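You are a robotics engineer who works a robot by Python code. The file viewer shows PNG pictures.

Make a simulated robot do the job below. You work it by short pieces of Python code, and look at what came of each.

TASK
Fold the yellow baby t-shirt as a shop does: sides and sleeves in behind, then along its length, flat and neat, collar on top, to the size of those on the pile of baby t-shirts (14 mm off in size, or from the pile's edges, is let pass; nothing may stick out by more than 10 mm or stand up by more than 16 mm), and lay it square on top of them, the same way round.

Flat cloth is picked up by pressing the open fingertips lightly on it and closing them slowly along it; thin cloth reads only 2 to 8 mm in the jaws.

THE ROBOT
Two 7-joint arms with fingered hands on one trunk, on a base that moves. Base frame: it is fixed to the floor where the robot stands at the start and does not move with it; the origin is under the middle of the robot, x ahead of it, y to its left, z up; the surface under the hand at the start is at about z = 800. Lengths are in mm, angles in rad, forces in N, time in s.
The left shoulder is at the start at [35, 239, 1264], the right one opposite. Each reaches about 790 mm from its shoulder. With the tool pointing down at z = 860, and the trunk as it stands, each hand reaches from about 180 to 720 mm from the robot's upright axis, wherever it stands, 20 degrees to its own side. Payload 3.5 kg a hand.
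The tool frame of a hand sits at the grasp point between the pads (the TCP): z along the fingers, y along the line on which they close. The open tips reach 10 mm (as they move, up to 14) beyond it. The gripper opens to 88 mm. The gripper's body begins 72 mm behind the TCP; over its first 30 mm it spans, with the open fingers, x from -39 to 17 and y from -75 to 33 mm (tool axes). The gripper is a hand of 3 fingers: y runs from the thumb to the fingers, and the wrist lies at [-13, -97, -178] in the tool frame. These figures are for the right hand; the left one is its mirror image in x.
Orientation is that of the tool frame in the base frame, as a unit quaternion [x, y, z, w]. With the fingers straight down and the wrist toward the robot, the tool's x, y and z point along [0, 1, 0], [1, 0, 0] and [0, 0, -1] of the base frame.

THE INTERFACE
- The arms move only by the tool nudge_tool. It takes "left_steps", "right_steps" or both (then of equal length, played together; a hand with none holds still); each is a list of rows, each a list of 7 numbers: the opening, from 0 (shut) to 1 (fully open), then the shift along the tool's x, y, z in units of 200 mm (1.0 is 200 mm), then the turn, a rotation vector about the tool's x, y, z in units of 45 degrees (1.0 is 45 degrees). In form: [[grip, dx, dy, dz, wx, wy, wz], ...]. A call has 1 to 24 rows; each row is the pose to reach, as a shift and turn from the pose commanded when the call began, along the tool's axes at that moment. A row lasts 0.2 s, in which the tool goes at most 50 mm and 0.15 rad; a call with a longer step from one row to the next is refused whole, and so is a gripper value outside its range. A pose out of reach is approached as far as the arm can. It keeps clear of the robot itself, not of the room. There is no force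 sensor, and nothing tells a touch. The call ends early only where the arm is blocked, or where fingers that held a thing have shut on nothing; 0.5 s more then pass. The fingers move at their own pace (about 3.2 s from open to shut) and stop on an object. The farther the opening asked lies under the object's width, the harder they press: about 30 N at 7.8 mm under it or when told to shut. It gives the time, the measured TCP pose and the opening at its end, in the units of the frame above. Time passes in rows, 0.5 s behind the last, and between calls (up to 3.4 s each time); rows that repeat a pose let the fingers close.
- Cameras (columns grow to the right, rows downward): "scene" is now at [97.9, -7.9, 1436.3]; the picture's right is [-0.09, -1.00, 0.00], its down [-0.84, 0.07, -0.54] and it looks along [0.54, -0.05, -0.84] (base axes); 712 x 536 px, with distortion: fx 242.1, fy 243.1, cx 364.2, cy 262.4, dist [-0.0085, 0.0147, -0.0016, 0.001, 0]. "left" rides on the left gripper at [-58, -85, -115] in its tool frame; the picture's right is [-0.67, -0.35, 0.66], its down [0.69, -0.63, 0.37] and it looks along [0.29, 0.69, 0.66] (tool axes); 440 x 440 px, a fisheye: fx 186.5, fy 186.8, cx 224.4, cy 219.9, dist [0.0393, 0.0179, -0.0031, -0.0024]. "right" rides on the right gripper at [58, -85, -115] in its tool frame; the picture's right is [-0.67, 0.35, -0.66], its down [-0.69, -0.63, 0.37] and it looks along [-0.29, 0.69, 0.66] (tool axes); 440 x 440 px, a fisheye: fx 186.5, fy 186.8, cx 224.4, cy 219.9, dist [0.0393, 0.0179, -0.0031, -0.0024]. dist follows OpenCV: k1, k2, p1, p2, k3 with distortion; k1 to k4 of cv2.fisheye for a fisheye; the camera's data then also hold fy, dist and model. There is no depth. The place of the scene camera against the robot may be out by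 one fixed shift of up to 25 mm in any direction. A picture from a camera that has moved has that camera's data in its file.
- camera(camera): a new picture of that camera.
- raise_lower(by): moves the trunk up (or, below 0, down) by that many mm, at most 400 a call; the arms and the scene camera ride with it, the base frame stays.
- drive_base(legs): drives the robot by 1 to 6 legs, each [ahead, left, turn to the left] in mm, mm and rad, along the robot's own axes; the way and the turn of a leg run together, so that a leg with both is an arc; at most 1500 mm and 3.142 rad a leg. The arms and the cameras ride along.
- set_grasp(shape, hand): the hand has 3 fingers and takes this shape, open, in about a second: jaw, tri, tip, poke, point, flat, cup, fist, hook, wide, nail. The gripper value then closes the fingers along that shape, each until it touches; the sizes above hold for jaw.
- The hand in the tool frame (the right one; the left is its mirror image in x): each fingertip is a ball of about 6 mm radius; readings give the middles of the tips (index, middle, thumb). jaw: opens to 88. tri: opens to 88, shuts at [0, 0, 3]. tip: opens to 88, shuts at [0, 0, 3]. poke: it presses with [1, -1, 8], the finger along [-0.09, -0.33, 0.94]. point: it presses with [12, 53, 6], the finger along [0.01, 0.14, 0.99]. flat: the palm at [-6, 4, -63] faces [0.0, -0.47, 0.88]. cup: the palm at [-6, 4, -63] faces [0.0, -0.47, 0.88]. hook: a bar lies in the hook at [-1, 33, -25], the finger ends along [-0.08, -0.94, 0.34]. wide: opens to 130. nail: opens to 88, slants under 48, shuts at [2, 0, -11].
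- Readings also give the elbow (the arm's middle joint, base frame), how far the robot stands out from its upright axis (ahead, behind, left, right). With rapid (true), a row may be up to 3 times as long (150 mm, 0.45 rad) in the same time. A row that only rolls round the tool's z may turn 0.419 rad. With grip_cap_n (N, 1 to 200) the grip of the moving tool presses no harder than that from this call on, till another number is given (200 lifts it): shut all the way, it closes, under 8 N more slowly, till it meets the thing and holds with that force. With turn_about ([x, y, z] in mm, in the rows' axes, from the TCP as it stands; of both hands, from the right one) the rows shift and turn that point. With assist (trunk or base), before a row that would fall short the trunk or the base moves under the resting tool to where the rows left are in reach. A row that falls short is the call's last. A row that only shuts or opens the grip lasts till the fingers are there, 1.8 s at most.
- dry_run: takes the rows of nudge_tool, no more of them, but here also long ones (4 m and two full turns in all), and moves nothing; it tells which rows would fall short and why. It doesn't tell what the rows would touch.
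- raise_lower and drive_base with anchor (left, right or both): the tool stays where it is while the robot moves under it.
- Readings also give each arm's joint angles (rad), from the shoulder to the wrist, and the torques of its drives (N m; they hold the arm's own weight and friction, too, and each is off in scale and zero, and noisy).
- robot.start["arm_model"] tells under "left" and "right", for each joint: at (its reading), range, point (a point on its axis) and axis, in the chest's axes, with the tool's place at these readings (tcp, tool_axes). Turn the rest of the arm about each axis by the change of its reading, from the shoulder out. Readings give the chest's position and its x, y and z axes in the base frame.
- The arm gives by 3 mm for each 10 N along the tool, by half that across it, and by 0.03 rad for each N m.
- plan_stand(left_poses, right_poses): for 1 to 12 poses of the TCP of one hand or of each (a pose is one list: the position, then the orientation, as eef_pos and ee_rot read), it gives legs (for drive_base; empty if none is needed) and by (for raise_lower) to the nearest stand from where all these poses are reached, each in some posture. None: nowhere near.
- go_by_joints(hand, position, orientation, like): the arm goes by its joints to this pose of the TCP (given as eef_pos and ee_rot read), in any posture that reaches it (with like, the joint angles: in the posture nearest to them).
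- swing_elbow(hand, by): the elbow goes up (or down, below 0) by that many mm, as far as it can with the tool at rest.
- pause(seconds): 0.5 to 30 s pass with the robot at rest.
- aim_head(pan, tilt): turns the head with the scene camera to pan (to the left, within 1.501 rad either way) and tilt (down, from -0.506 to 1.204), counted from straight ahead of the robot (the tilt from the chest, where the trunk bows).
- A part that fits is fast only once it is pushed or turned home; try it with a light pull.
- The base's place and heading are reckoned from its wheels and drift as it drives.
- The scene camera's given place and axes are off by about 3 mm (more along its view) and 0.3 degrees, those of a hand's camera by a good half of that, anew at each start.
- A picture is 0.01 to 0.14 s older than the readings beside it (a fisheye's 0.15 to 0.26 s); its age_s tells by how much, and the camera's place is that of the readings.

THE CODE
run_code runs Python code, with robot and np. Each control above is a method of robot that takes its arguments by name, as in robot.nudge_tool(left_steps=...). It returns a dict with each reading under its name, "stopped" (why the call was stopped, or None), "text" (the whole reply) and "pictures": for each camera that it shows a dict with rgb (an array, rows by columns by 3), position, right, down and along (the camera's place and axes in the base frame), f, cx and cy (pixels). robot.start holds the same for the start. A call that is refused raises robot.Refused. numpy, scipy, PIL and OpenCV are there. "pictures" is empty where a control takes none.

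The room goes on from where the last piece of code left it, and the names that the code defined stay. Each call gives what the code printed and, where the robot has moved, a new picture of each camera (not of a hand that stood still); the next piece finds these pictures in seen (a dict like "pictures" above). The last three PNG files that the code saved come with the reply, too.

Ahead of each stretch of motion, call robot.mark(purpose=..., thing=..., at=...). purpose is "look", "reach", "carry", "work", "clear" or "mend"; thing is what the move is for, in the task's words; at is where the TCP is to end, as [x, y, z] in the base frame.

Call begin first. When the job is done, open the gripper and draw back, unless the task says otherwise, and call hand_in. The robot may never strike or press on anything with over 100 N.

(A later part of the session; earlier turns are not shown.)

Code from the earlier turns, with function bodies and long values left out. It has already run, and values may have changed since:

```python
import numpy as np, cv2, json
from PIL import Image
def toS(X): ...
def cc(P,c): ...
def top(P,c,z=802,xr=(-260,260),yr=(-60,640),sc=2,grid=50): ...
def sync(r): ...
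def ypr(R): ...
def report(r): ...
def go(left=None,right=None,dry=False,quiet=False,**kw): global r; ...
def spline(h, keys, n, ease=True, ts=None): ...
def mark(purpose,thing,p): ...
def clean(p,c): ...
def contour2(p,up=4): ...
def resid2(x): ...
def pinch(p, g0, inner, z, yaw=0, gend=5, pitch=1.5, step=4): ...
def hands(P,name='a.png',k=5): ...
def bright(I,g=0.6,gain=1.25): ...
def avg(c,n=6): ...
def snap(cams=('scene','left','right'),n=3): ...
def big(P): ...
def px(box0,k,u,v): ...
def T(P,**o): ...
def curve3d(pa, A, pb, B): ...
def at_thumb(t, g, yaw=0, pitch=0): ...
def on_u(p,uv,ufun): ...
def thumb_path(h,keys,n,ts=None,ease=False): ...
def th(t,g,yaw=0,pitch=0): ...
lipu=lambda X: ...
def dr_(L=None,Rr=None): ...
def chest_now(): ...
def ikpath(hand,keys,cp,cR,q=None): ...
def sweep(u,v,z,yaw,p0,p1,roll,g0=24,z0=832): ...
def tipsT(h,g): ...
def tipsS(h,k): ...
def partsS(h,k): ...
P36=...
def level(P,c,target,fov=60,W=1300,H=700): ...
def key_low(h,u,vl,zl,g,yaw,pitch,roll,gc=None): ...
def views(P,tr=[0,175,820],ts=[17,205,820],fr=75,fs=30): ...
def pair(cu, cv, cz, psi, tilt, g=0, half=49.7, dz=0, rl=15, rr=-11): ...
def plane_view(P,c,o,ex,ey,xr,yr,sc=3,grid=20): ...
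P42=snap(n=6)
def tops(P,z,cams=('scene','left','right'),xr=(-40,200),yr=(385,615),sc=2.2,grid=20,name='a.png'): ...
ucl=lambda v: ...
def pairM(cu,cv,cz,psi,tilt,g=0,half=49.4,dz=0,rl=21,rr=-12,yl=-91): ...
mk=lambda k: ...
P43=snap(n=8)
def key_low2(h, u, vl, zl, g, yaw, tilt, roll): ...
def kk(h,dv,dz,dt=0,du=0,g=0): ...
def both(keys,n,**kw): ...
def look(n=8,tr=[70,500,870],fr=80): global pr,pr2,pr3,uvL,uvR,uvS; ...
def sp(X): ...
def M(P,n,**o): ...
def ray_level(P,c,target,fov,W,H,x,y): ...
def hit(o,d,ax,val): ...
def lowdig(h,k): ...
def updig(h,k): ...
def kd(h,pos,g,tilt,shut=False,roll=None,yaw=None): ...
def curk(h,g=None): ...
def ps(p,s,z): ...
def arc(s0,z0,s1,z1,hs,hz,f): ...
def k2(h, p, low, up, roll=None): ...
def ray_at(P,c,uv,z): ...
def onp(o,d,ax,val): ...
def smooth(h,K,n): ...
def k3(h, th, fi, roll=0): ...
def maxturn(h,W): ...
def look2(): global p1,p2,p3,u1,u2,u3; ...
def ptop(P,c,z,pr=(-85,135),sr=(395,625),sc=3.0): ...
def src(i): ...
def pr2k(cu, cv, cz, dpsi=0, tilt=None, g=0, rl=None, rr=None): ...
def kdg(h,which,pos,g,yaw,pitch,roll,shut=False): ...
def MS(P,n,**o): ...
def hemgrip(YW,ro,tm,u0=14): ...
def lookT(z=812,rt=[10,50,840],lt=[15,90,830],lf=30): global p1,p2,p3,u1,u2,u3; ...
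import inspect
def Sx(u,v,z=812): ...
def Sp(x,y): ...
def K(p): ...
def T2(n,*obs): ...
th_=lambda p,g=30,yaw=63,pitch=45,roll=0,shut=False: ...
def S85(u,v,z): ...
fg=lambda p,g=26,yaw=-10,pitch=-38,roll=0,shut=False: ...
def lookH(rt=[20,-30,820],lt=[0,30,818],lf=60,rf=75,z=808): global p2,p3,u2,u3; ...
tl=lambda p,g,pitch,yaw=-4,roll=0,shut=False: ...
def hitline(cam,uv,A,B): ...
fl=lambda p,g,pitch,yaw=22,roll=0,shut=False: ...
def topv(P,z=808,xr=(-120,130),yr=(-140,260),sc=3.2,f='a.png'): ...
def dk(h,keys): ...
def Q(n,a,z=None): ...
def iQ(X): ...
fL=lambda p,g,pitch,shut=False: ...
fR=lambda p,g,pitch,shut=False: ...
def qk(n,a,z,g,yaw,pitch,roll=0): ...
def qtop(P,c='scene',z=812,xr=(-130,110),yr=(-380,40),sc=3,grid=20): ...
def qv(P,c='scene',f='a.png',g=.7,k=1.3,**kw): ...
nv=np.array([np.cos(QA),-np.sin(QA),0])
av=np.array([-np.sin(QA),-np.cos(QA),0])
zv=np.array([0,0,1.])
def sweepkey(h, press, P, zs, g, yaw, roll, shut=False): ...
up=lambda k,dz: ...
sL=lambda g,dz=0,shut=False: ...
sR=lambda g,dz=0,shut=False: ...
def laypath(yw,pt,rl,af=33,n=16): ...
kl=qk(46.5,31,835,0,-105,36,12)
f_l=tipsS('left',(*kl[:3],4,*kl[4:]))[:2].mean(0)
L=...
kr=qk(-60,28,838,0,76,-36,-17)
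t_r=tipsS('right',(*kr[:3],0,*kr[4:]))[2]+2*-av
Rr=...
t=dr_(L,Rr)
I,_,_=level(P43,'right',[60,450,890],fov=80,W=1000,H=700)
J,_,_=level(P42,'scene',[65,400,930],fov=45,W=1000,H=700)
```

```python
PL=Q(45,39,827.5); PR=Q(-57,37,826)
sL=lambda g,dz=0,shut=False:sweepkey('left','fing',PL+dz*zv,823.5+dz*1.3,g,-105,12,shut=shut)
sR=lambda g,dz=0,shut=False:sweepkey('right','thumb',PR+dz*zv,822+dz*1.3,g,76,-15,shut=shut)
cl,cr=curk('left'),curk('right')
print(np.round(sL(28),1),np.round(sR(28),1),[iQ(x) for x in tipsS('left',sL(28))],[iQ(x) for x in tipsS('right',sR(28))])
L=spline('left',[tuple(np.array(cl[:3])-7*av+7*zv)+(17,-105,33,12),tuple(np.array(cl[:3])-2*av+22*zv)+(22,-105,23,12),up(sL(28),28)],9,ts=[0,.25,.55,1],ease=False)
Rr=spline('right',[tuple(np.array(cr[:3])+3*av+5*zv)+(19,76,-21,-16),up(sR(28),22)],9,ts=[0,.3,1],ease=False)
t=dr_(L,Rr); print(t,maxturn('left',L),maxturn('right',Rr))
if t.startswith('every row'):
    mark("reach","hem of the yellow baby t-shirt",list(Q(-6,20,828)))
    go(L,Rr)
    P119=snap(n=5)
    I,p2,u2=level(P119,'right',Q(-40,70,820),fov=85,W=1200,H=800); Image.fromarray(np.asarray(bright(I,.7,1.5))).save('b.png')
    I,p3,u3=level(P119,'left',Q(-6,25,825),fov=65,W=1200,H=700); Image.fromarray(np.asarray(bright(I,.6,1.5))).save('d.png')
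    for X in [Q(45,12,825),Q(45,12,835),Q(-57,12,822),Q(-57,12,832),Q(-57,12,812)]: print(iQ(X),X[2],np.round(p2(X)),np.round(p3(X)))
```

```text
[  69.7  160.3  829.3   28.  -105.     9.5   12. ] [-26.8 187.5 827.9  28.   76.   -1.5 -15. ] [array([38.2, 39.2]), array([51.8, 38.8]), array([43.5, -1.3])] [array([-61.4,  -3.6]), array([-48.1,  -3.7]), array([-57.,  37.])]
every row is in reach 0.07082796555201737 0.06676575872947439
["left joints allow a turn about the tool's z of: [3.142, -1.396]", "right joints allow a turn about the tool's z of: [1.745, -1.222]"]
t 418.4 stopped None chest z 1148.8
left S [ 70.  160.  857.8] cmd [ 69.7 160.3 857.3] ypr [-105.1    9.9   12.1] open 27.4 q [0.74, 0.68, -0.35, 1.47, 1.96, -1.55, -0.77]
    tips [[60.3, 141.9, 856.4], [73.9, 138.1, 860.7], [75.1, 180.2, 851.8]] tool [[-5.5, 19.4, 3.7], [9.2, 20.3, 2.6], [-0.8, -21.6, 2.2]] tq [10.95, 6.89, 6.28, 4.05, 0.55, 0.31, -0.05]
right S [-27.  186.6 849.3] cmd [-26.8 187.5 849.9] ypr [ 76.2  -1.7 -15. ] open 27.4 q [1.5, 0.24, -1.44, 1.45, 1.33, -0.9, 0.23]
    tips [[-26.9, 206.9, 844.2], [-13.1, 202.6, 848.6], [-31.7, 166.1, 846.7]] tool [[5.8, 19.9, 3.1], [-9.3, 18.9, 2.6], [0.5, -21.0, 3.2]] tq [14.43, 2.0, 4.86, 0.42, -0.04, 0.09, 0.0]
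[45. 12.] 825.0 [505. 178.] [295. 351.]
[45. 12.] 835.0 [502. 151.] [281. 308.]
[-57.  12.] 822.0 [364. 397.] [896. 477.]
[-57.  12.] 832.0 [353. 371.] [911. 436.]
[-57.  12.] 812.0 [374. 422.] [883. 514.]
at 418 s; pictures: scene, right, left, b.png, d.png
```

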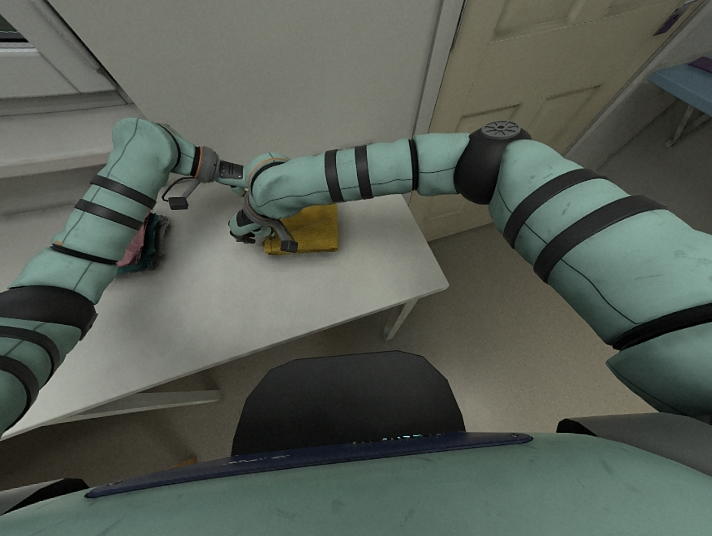

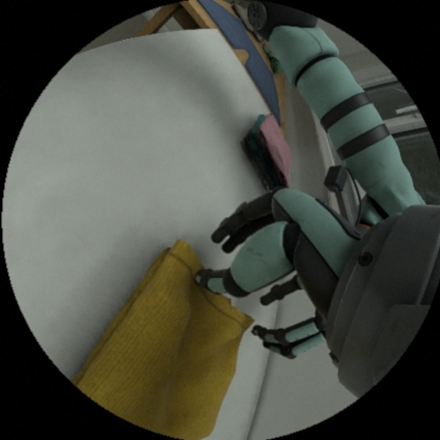

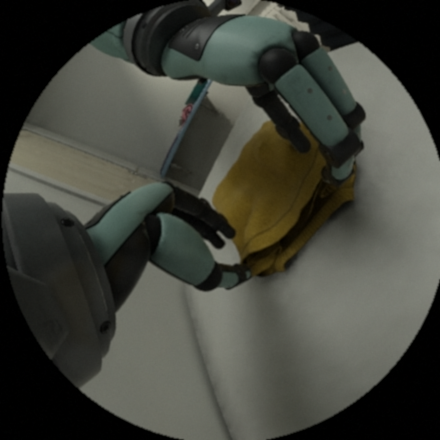

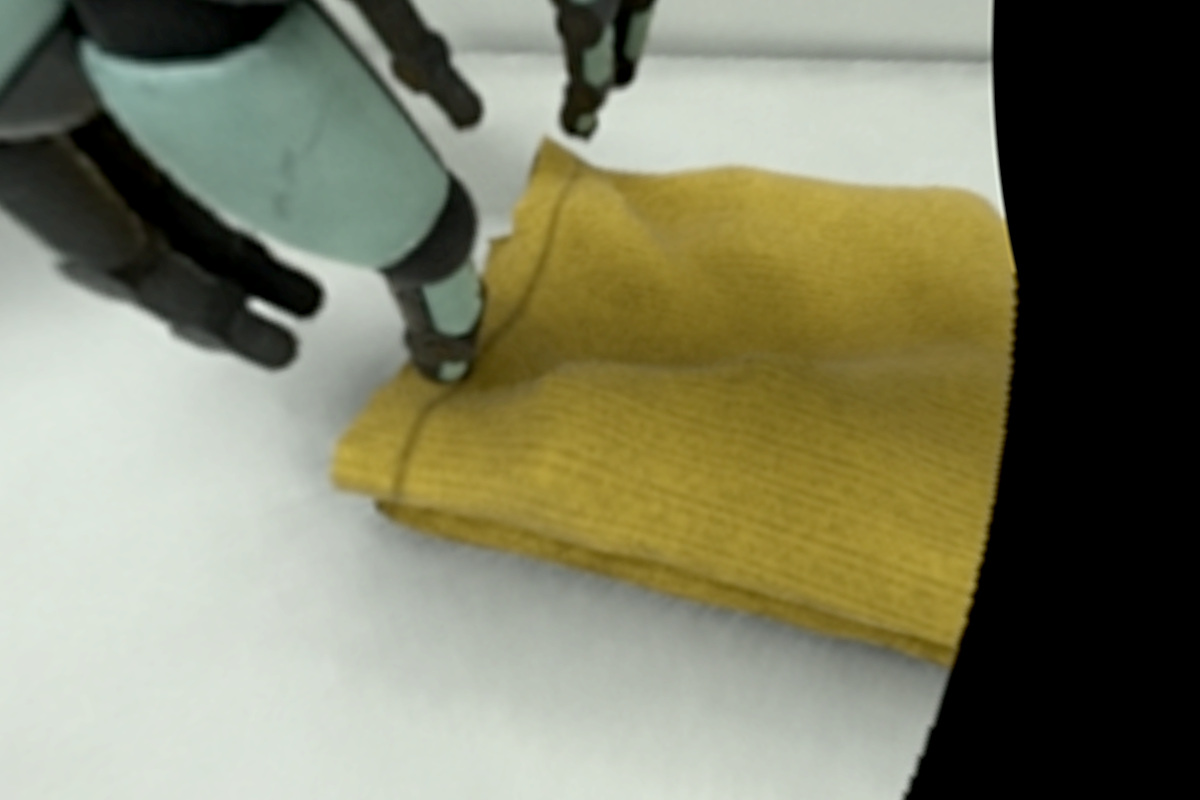

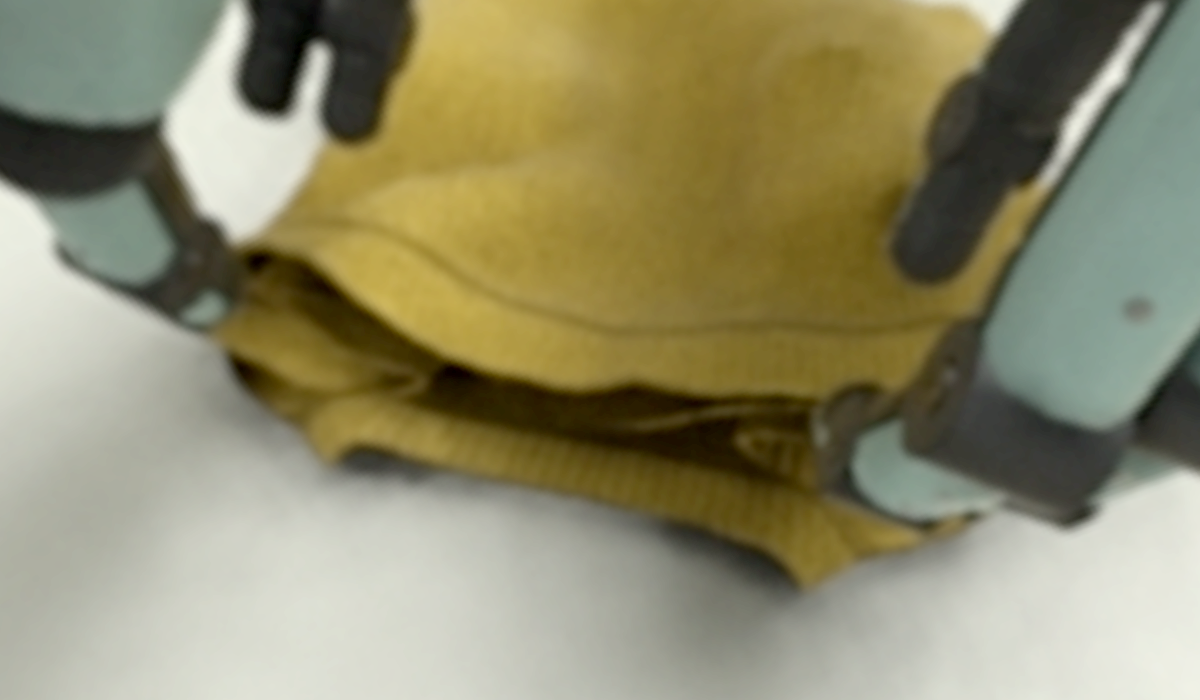

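```python
L=[mk(up(sL(28),d)) for d in (20,12,5,1,0)]+[mk(sL(g)) for g in (24,20,16)]+[mk(sL(12,.6))]+[mk(sL(7,1.5,shut=True))]*4
Rr=[mk(up(sR(28),d)) for d in (16,10,4,1,0)]+[mk(sR(g)) for g in (24,20,16)]+[mk(sR(12,.6))]+[mk(sR(7,1.5,shut=True))]*4
t=dr_(L,Rr); print(t,maxturn('left',L),maxturn('right',Rr))
if t.startswith('every row'):
    go(L,Rr,grip_cap_n=14)
    P120=snap(n=5)
    I,p2,u2=level(P120,'right',Q(-30,40,825),fov=70,W=1200,H=800); Image.fromarray(np.asarray(bright(I,.7,1.5))).save('b.png')
    I,p3,u3=level(P120,'left',Q(-6,25,825),fov=65,W=1200,H=700); Image.fromarray(np.asarray(bright(I,.6,1.5))).save('d.png')
    print(iQ(curk('left')),iQ(curk('right')))
```

```text
every row is in reach 0.05235987755982989 0.00872664625997164
["left joints allow a turn about the tool's z of: [3.142, -1.571]", "right joints allow a turn about the tool's z of: [1.745, -1.222]"]
t 421.4 stopped None chest z 1148.8
left S [ 66.8 150.  831. ] cmd [ 67.1 150.4 831.1] ypr [-105.2   17.9   12.1] open 0.0 q [0.68, 0.6, -0.29, 1.37, 2.01, -1.5, -0.94]
    tips [[61.4, 148.7, 827.4], [76.1, 145.0, 828.7], [68.4, 155.2, 826.2]] tool [[-5.7, 1.5, 3.1], [9.4, 1.6, 5.0], [-0.4, -6.6, 2.9]] tq [11.27, 6.47, 5.41, 4.79, 0.53, 0.34, -0.01]
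right S [-29.1 176.6 829.5] cmd [-29.3 177.3 829.6] ypr [ 76.3  -1.9 -14.9] open 0.0 q [1.45, 0.26, -1.45, 1.45, 1.3, -0.87, 0.2]
    tips [[-32.6, 177.2, 825.0], [-20.1, 173.5, 827.6], [-29.8, 169.3, 827.2]] tool [[4.6, -0.1, 3.4], [-8.7, -0.8, 4.3], [-0.4, -7.2, 2.7]] tq [13.67, 2.11, 4.79, 0.65, -0.15, 0.19, 0.0]
[42.4 29.2] [-57.6  26.4]
at 421 s; pictures: scene, right, left, b.png, d.png
```

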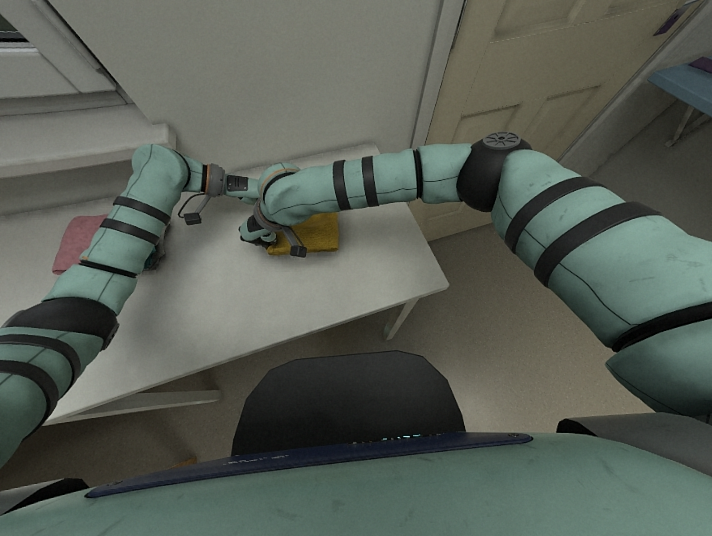

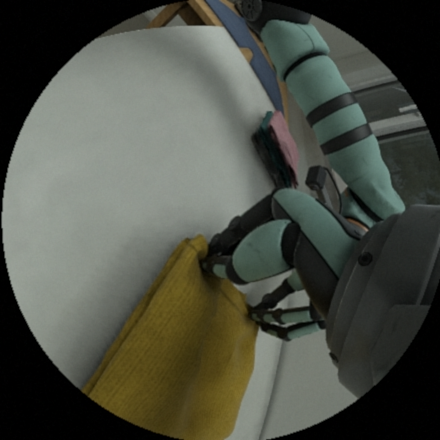

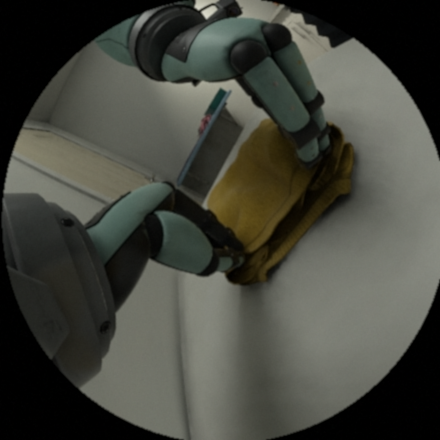

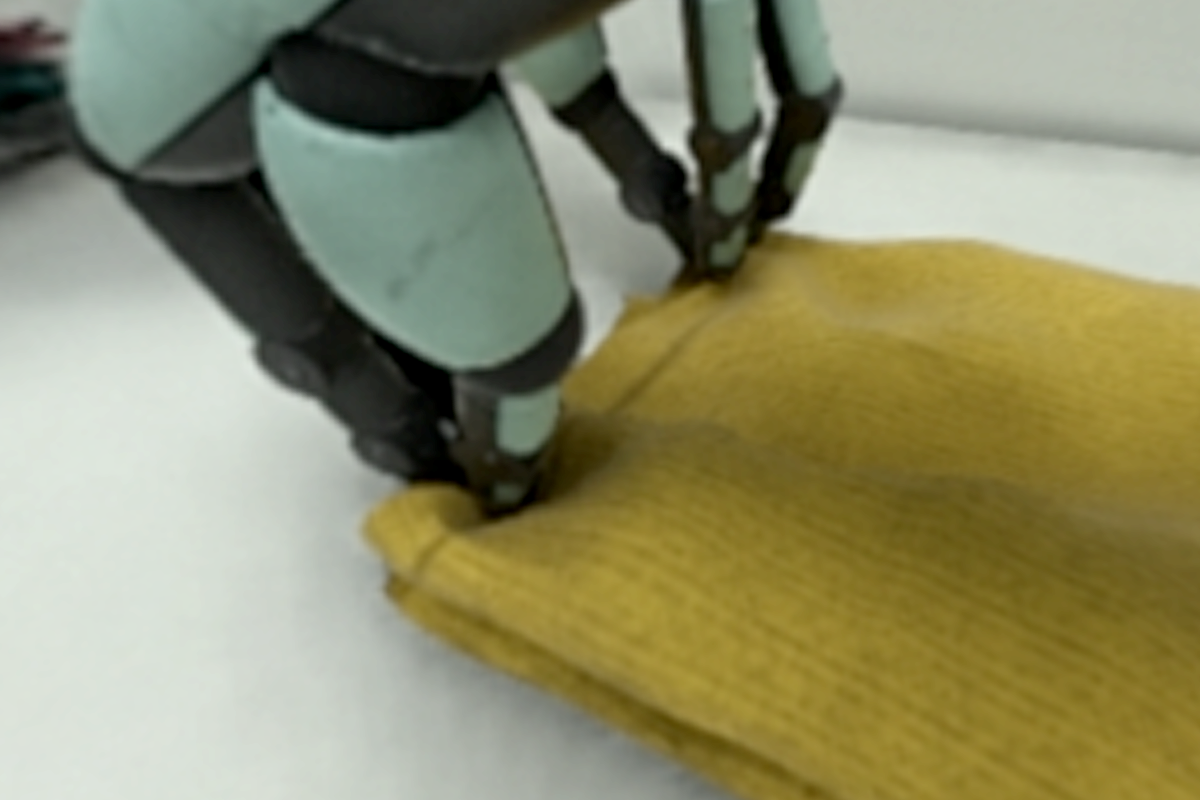

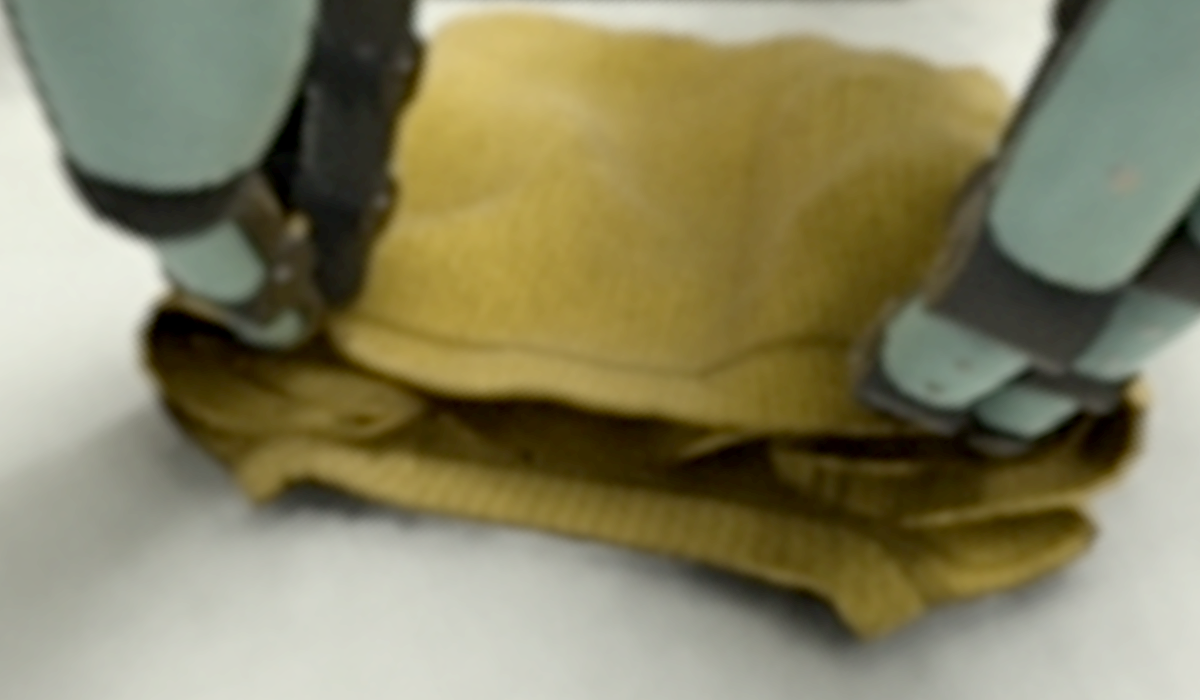

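```python
L=spline('left',[qk(42.5,25,840,0,-105,22,12),qk(42.5,17,846,0,-105,26,12)],6)
Rr=spline('right',[qk(-58,22,839,0,76,-9,-15),qk(-58,14,845,0,76,-16,-15)],6)
t=dr_(L,Rr); print(t)
if t.startswith('every row'):
    mark("work","draw the hem of the yellow baby t-shirt further up",list(Q(-6,2,835)))
    go(L,Rr)
    P121=snap(n=5)
    I,p2,u2=level(P121,'right',Q(-30,60,825),fov=85,W=1200,H=800); Image.fromarray(np.asarray(bright(I,.7,1.5))).save('b.png')
    I,p3,u3=level(P121,'left',Q(-6,20,828),fov=65,W=1200,H=700); Image.fromarray(np.asarray(bright(I,.6,1.5))).save('d.png')
```

```text
every row is in reach
["left joints allow a turn about the tool's z of: [2.793, -1.571]", "right joints allow a turn about the tool's z of: [1.396, -0.698]"]
t 423.1 stopped None chest z 1148.8
left S [ 70.  162.2 846.3] cmd [ 70.1 162.2 846. ] ypr [-105.1   25.8   11.9] open 0.0 q [0.66, 0.61, -0.22, 1.32, 2.17, -1.55, -1.01]
    tips [[64.2, 159.7, 842.3], [79.6, 158.8, 845.1], [70.0, 159.0, 846.5]] tool [[-5.9, 1.8, 4.2], [9.7, 0.2, 3.5], [0.6, 2.9, 1.3]] tq [11.13, 6.75, 4.95, 4.79, 0.56, 0.38, 0.03]
right S [-27.1 188.4 844.4] cmd [-26.7 189.4 845. ] ypr [ 75.9 -16.2 -14.9] open 0.0 q [1.61, 0.1, -1.49, 1.27, 1.56, -1.13, 0.22]
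    tips [[-30.0, 191.0, 838.6], [-18.6, 188.0, 843.2], [-28.0, 183.4, 842.9]] tool [[4.7, 3.3, 4.0], [-7.9, 1.9, 2.8], [0.4, -4.5, 2.9]] tq [14.02, 3.23, 4.58, 0.23, -0.19, 0.18, 0.03]
at 424 s; pictures: scene, right, left, b.png, d.png
```

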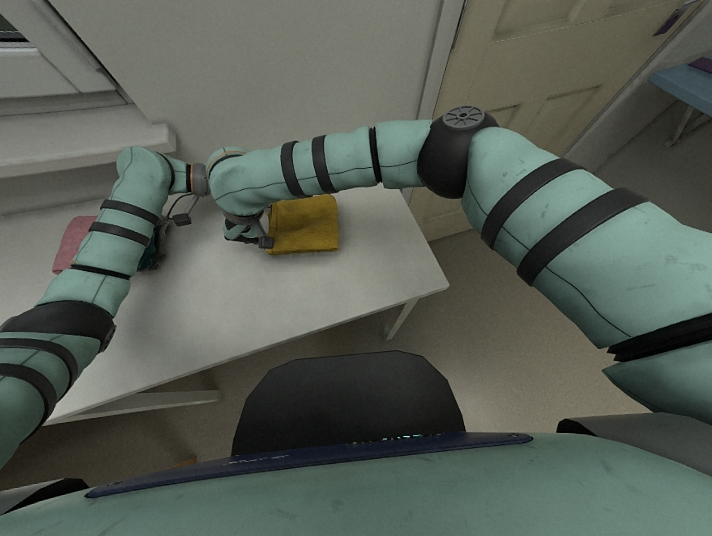

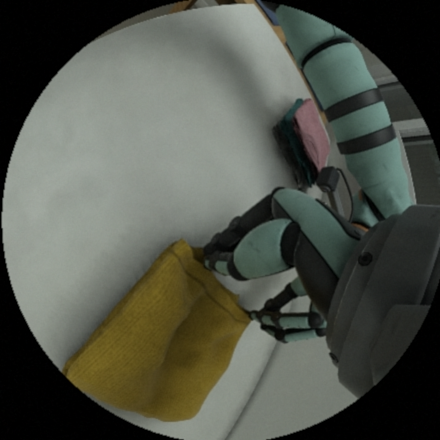

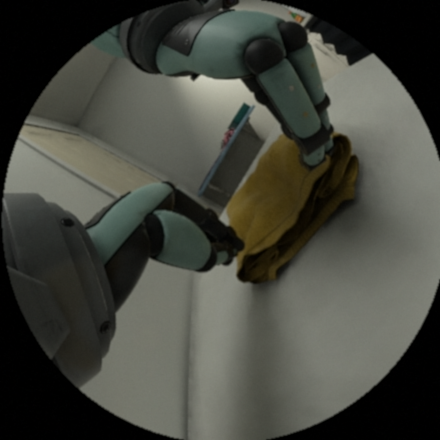

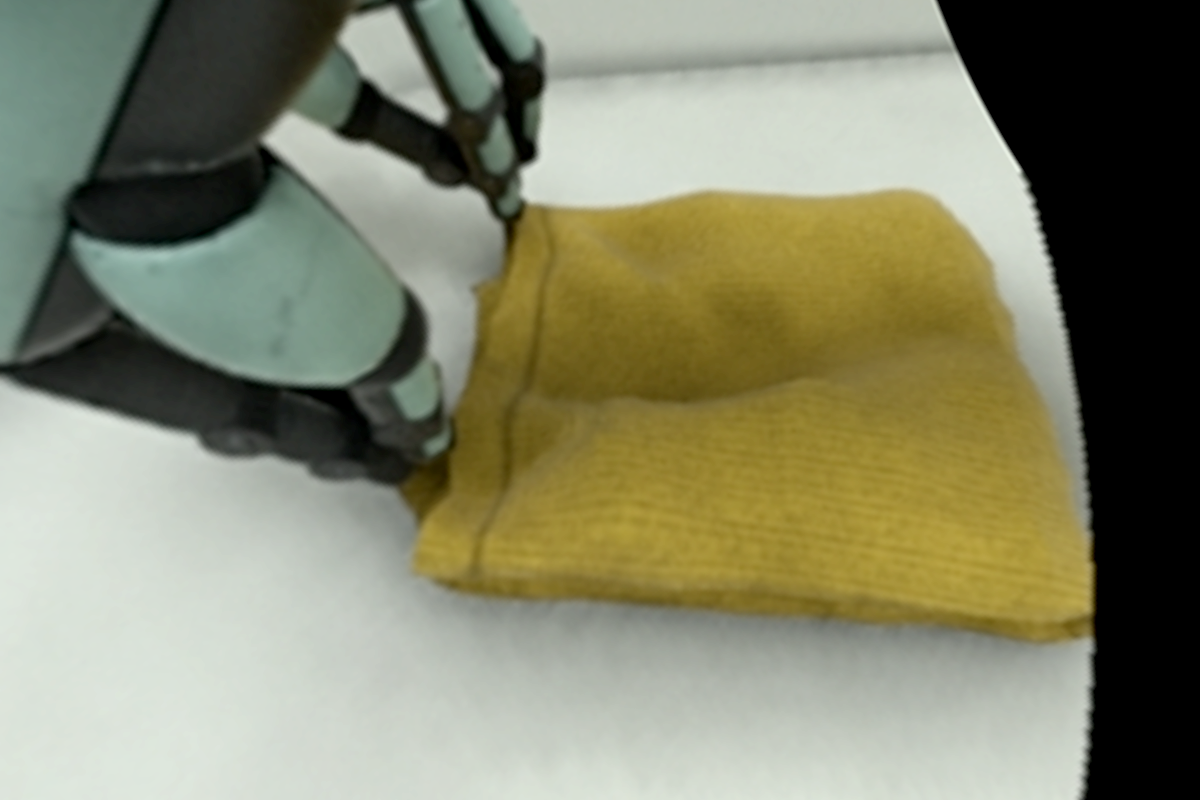

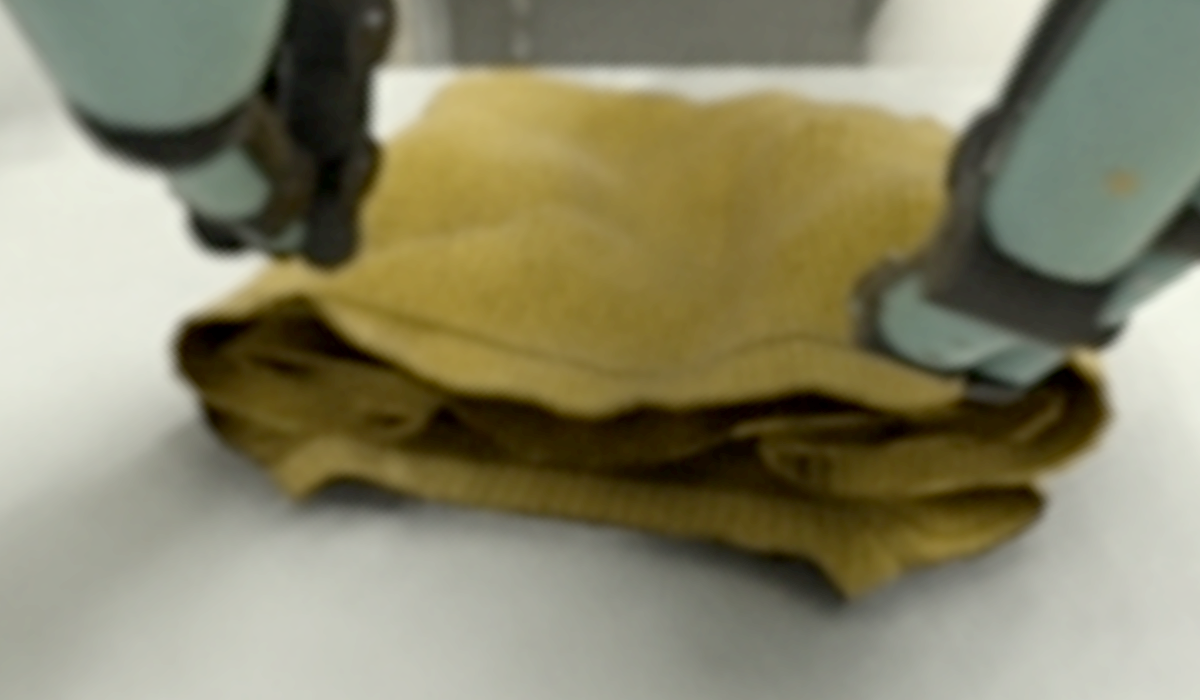

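```python
P121=snap(n=8)
pv=plane_view(P121,'left',Q(0,13,800),-nv,-zv,(-85,100),(-55,5),sc=7,grid=10); pv.save('d.png')
qv(P121,'right','b.png',z=830,xr=(-100,90),yr=(-200,20),sc=4.5)
qv(P121,'scene','a.png',z=820,xr=(-100,100),yr=(-200,20),sc=4.5)
print(iQ(toS(cc(P121,'left')['position'])),toS(cc(P121,'left')['position'])[2],iQ(toS(cc(P121,'right')['position'])),toS(cc(P121,'right')['position'])[2],iQ(toS(cc(P121,'scene')['position'])))
```

```text
[ -33.5 -107.1] 897.5648799160799 [-146.1   69.6] 962.3204854688541 [-356.4  206.9]
at 426 s; pictures: d.png, b.png, a.png
```

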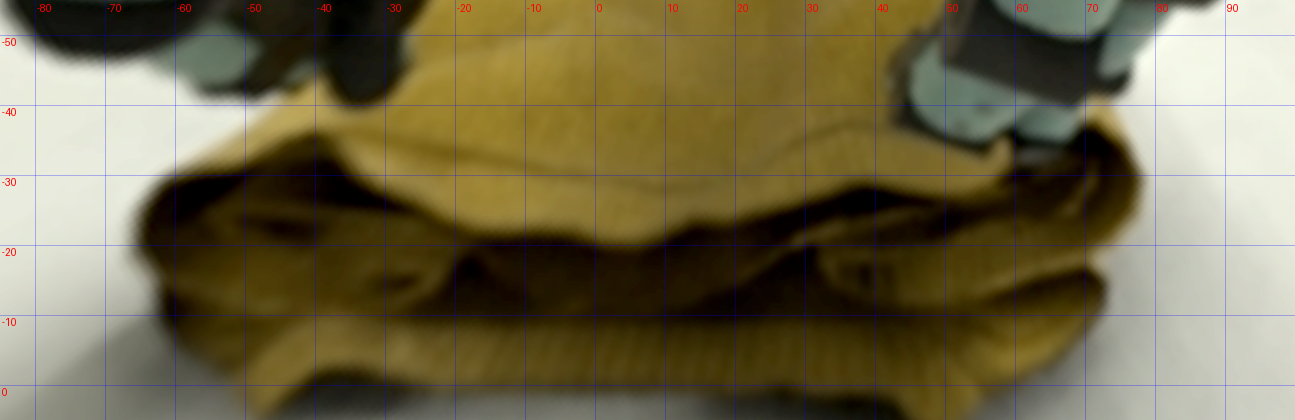

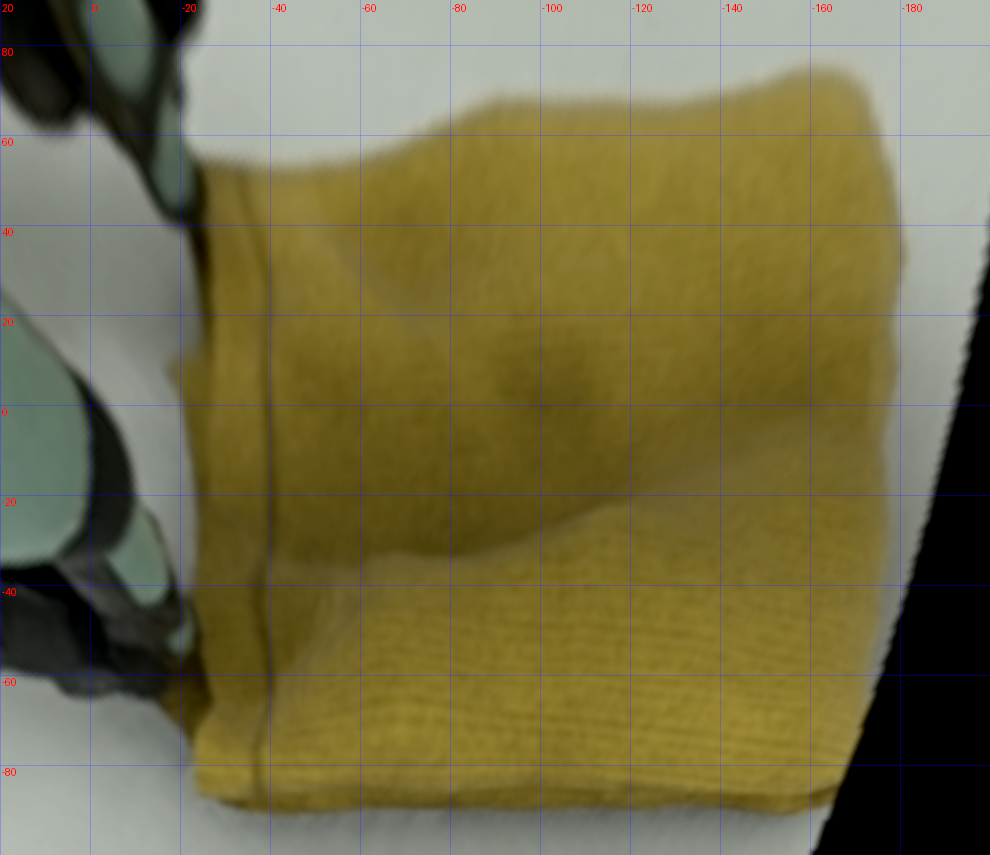

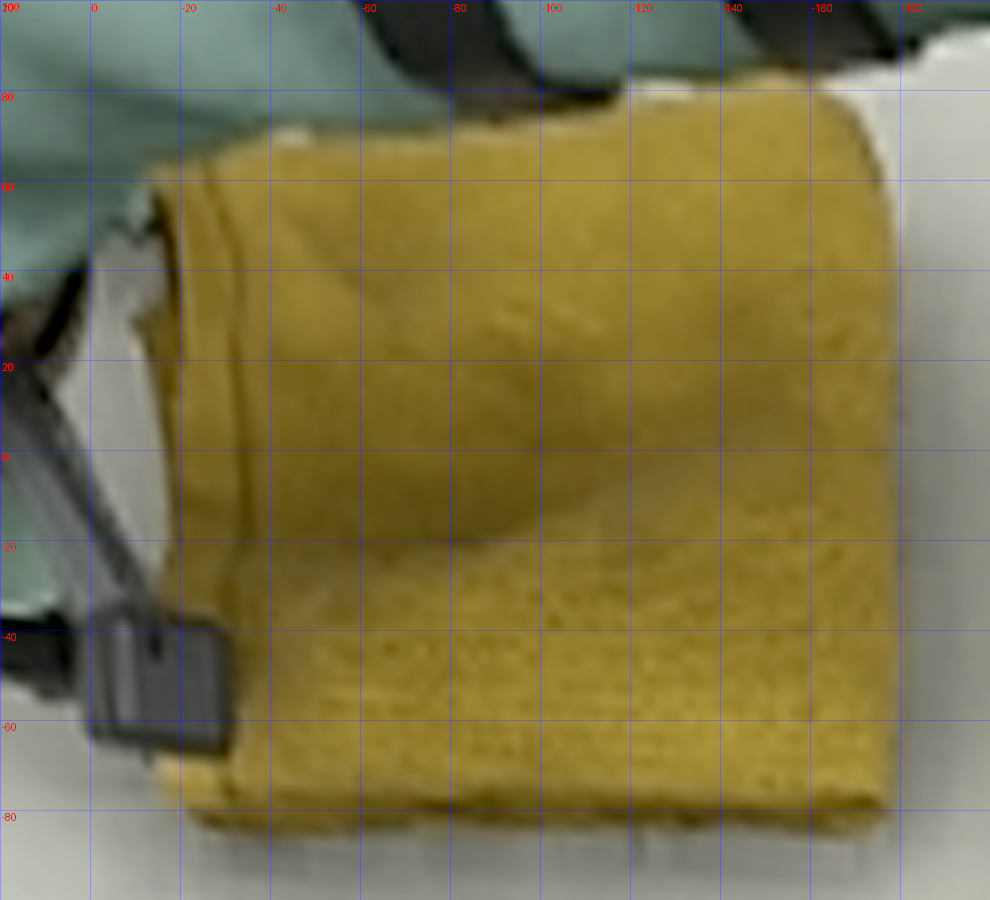

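```python
PL=Q(44,46,819.5); PR=Q(-57,45,819.5)
sL=lambda g,dz=0,shut=False:sweepkey('left','fing',PL+dz*zv,815+dz*1.3,g,-105,10,shut=shut)
sR=lambda g,dz=0,shut=False:sweepkey('right','thumb',PR+dz*zv,814+dz*1.3,g,76,-12,shut=shut)
L=[mk(k) for k in [qk(42.5,19,847,14,-105,21,11),qk(42.5,22,847,20,-105,16,11),qk(42.5,24,845,26,-105,12,10)]]+[mk(up(sL(29),d)) for d in (19,13,7,2,0)]+[mk(sL(g)) for g in (25,21,17)]+[mk(sL(13,.4))]+[mk(sL(7,1.2,shut=True))]*4
Rr=[mk(k) for k in [qk(-58,16,846,14,76,-13,-14),qk(-58,20,846,20,76,-9,-13),qk(-58,23,844,26,76,-6,-12)]]+[mk(up(sR(29),d)) for d in (19,13,7,2,0)]+[mk(sR(g)) for g in (25,21,17)]+[mk(sR(13,.4))]+[mk(sR(7,1.2,shut=True))]*4
print(np.round(sL(29),1),np.round(sR(29),1),[iQ(x) for x in tipsS('left',sL(29))],[iQ(x) for x in tipsS('right',sR(29))])
t=dr_(L,Rr); print(t,maxturn('left',L),maxturn('right',Rr))
if t.startswith('every row'):
    mark("mend","hem of the yellow baby t-shirt",list(Q(-6,36,822)))
    go(L,Rr,grip_cap_n=14)
    P122=snap(n=5)
    I,p2,u2=level(P122,'right',Q(-30,40,825),fov=70,W=1200,H=800); Image.fromarray(np.asarray(bright(I,.7,1.5))).save('b.png')
    I,p3,u3=level(P122,'left',Q(-6,25,820),fov=65,W=1200,H=700); Image.fromarray(np.asarray(bright(I,.6,1.5))).save('d.png')
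    print(iQ(curk('left')),iQ(curk('right')))
```

```text
[  67.3  154.2  821.    29.  -105.     9.8   10. ] [-28.5 180.2 820.5  29.   76.   -3.8 -12. ] [array([37.2, 46.2]), array([50.8, 45.8]), array([42.5,  4.7])] [array([-61.5,   3.6]), array([-48. ,   3.3]), array([-57.,  45.])]
every row is in reach 0.08899359287465497 0.07196090885565239
["left joints allow a turn about the tool's z of: [2.967, -1.571]", "right joints allow a turn about the tool's z of: [1.92, -1.047]"]
t 431.9 stopped None chest z 1148.6
left S [ 64.8 144.2 822.8] cmd [ 64.6 143.9 822.3] ypr [-104.9   19.6   10. ] open 0.0 q [0.69, 0.58, -0.29, 1.31, 2.04, -1.52, -0.96]
    tips [[59.3, 142.0, 820.1], [75.1, 139.2, 821.5], [67.0, 152.6, 816.9]] tool [[-5.3, 2.4, 2.8], [10.7, 1.6, 3.9], [-0.5, -10.2, 2.6]] tq [10.87, 5.7, 5.01, 4.64, 0.47, 0.29, -0.03]
right S [-31.5 168.6 821.6] cmd [-31.1 169.7 821.8] ypr [ 75.9  -7.4 -12. ] open 5.9 q [1.49, 0.23, -1.48, 1.39, 1.44, -0.94, 0.17]
    tips [[-34.7, 173.9, 818.1], [-20.9, 172.2, 819.5], [-32.4, 166.2, 822.0]] tool [[4.9, 4.7, 1.9], [-9.0, 6.3, 3.2], [0.3, -2.6, -0.1]] tq [13.73, 2.25, 4.46, 0.35, -0.07, 0.12, -0.02]
[41.5 36.2] [-57.5  34.3]
at 432 s; pictures: scene, right, left, b.png, d.png
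```

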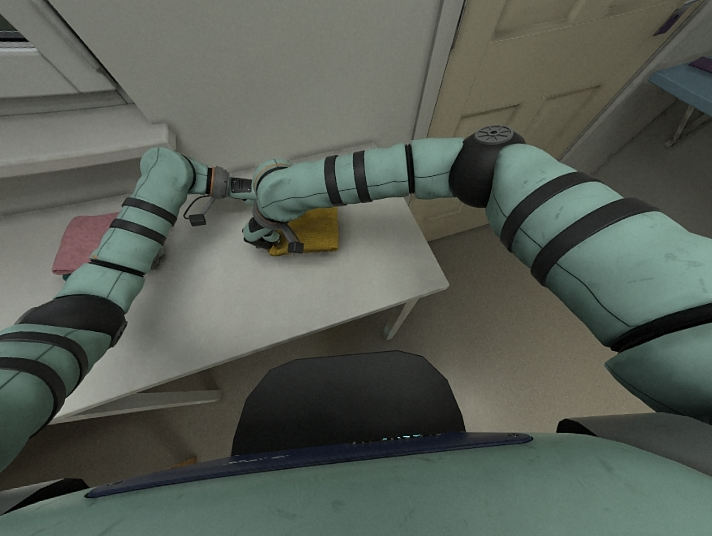

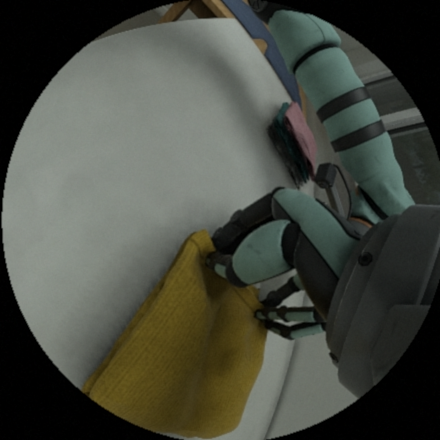

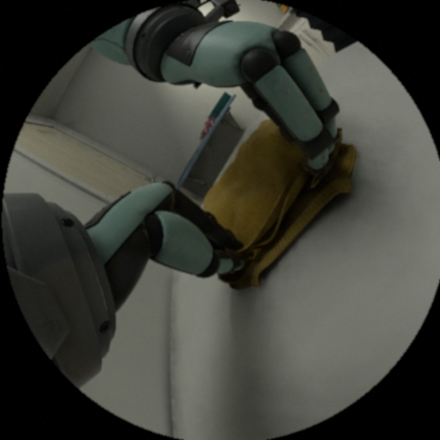

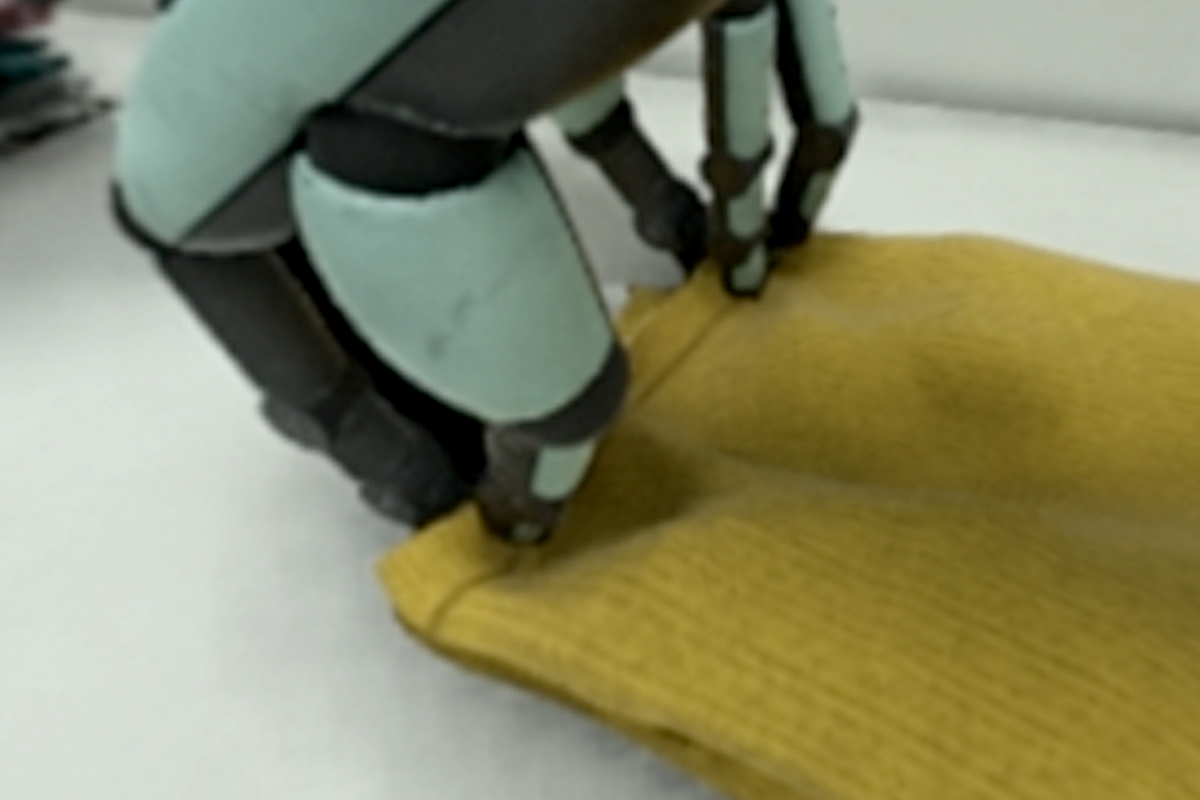

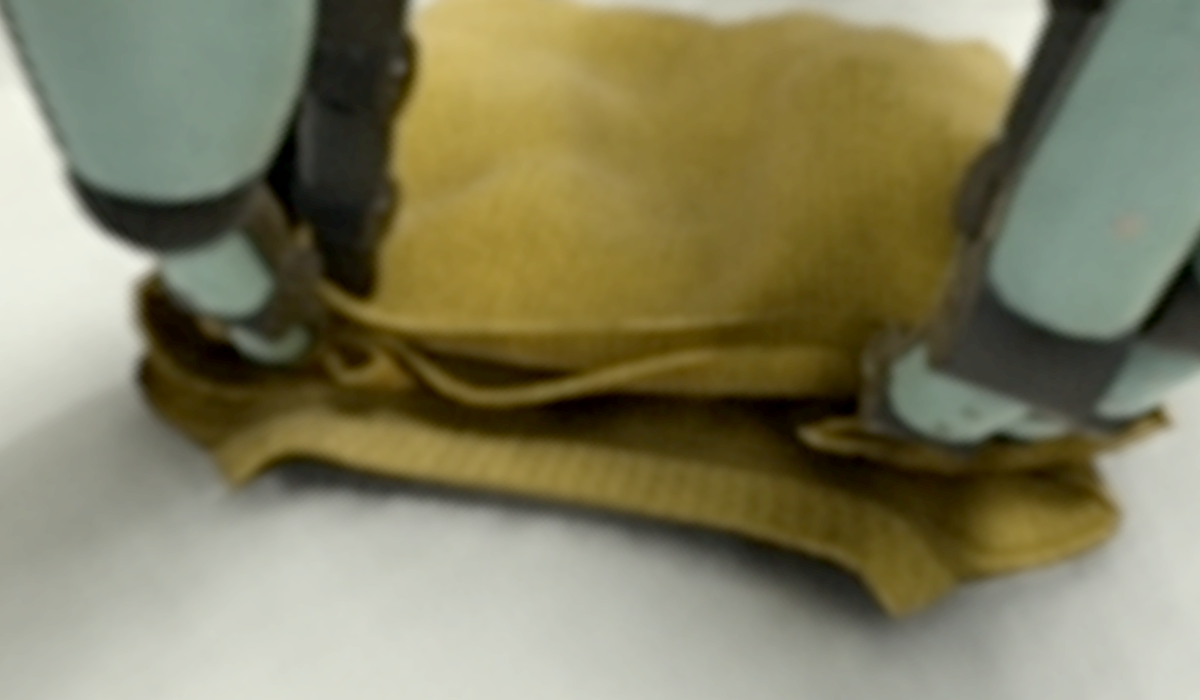

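```python
L=spline('left',[qk(42,31,834,0,-105,23,10),qk(43,16,842,0,-105,29,10),qk(43.5,3,838,0,-105,33,10)],10)
Rr=spline('right',[qk(-58,29,833,0,76,-13,-12),qk(-58.5,14,841,0,76,-22,-12),qk(-59,1,837,0,76,-27,-12)],10)
t=dr_(L,Rr); print(t)
if t.startswith('every row'):
    mark("work","draw the hem of the yellow baby t-shirt further up",list(Q(-6,2,835)))
    go(L,Rr)
    P123=snap(n=6)
    I,p2,u2=level(P123,'right',Q(-30,60,825),fov=85,W=1200,H=800); Image.fromarray(np.asarray(bright(I,.7,1.5))).save('b.png')
    plane_view(P123,'left',Q(0,3,800),-nv,-zv,(-85,100),(-60,10),sc=7,grid=10).save('d.png')
    qv(P123,'scene','a.png',z=815,xr=(-100,100),yr=(-200,30),sc=4.5)
```

```text
every row is in reach
["left joints allow a turn about the tool's z of: [2.618, -1.396]", "right joints allow a turn about the tool's z of: [0.524, -0.175]"]
t 434.6 stopped None chest z 1148.6
left S [ 74.7 175.  838.1] cmd [ 74.5 175.6 838. ] ypr [-104.9   33.     9.9] open 0.0 q [0.67, 0.58, -0.17, 1.16, 2.33, -1.65, -1.09]
    tips [[69.1, 172.3, 836.3], [85.8, 172.4, 837.4], [76.8, 180.2, 831.2]] tool [[-5.3, 2.4, 2.8], [11.1, -0.7, 2.3], [0.2, -8.4, 2.8]] tq [11.68, 7.29, 4.5, 5.16, 0.58, 0.37, 0.02]
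right S [-24.5 201.7 836.4] cmd [-24.5 202.3 837. ] ypr [ 75.9 -27.1 -12.4] open 2.0 q [1.67, -0.11, -1.5, 0.94, 1.77, -1.32, 0.12]
    tips [[-26.6, 204.4, 830.7], [-14.4, 203.9, 833.8], [-23.5, 198.6, 836.6]] tool [[3.6, 4.5, 3.4], [-8.9, 5.3, 2.2], [-1.4, -2.6, 1.4]] tq [12.99, 3.01, 3.9, -0.39, -0.17, 0.13, -0.03]
at 435 s; pictures: scene, right, left, b.png, d.png, a.png
```

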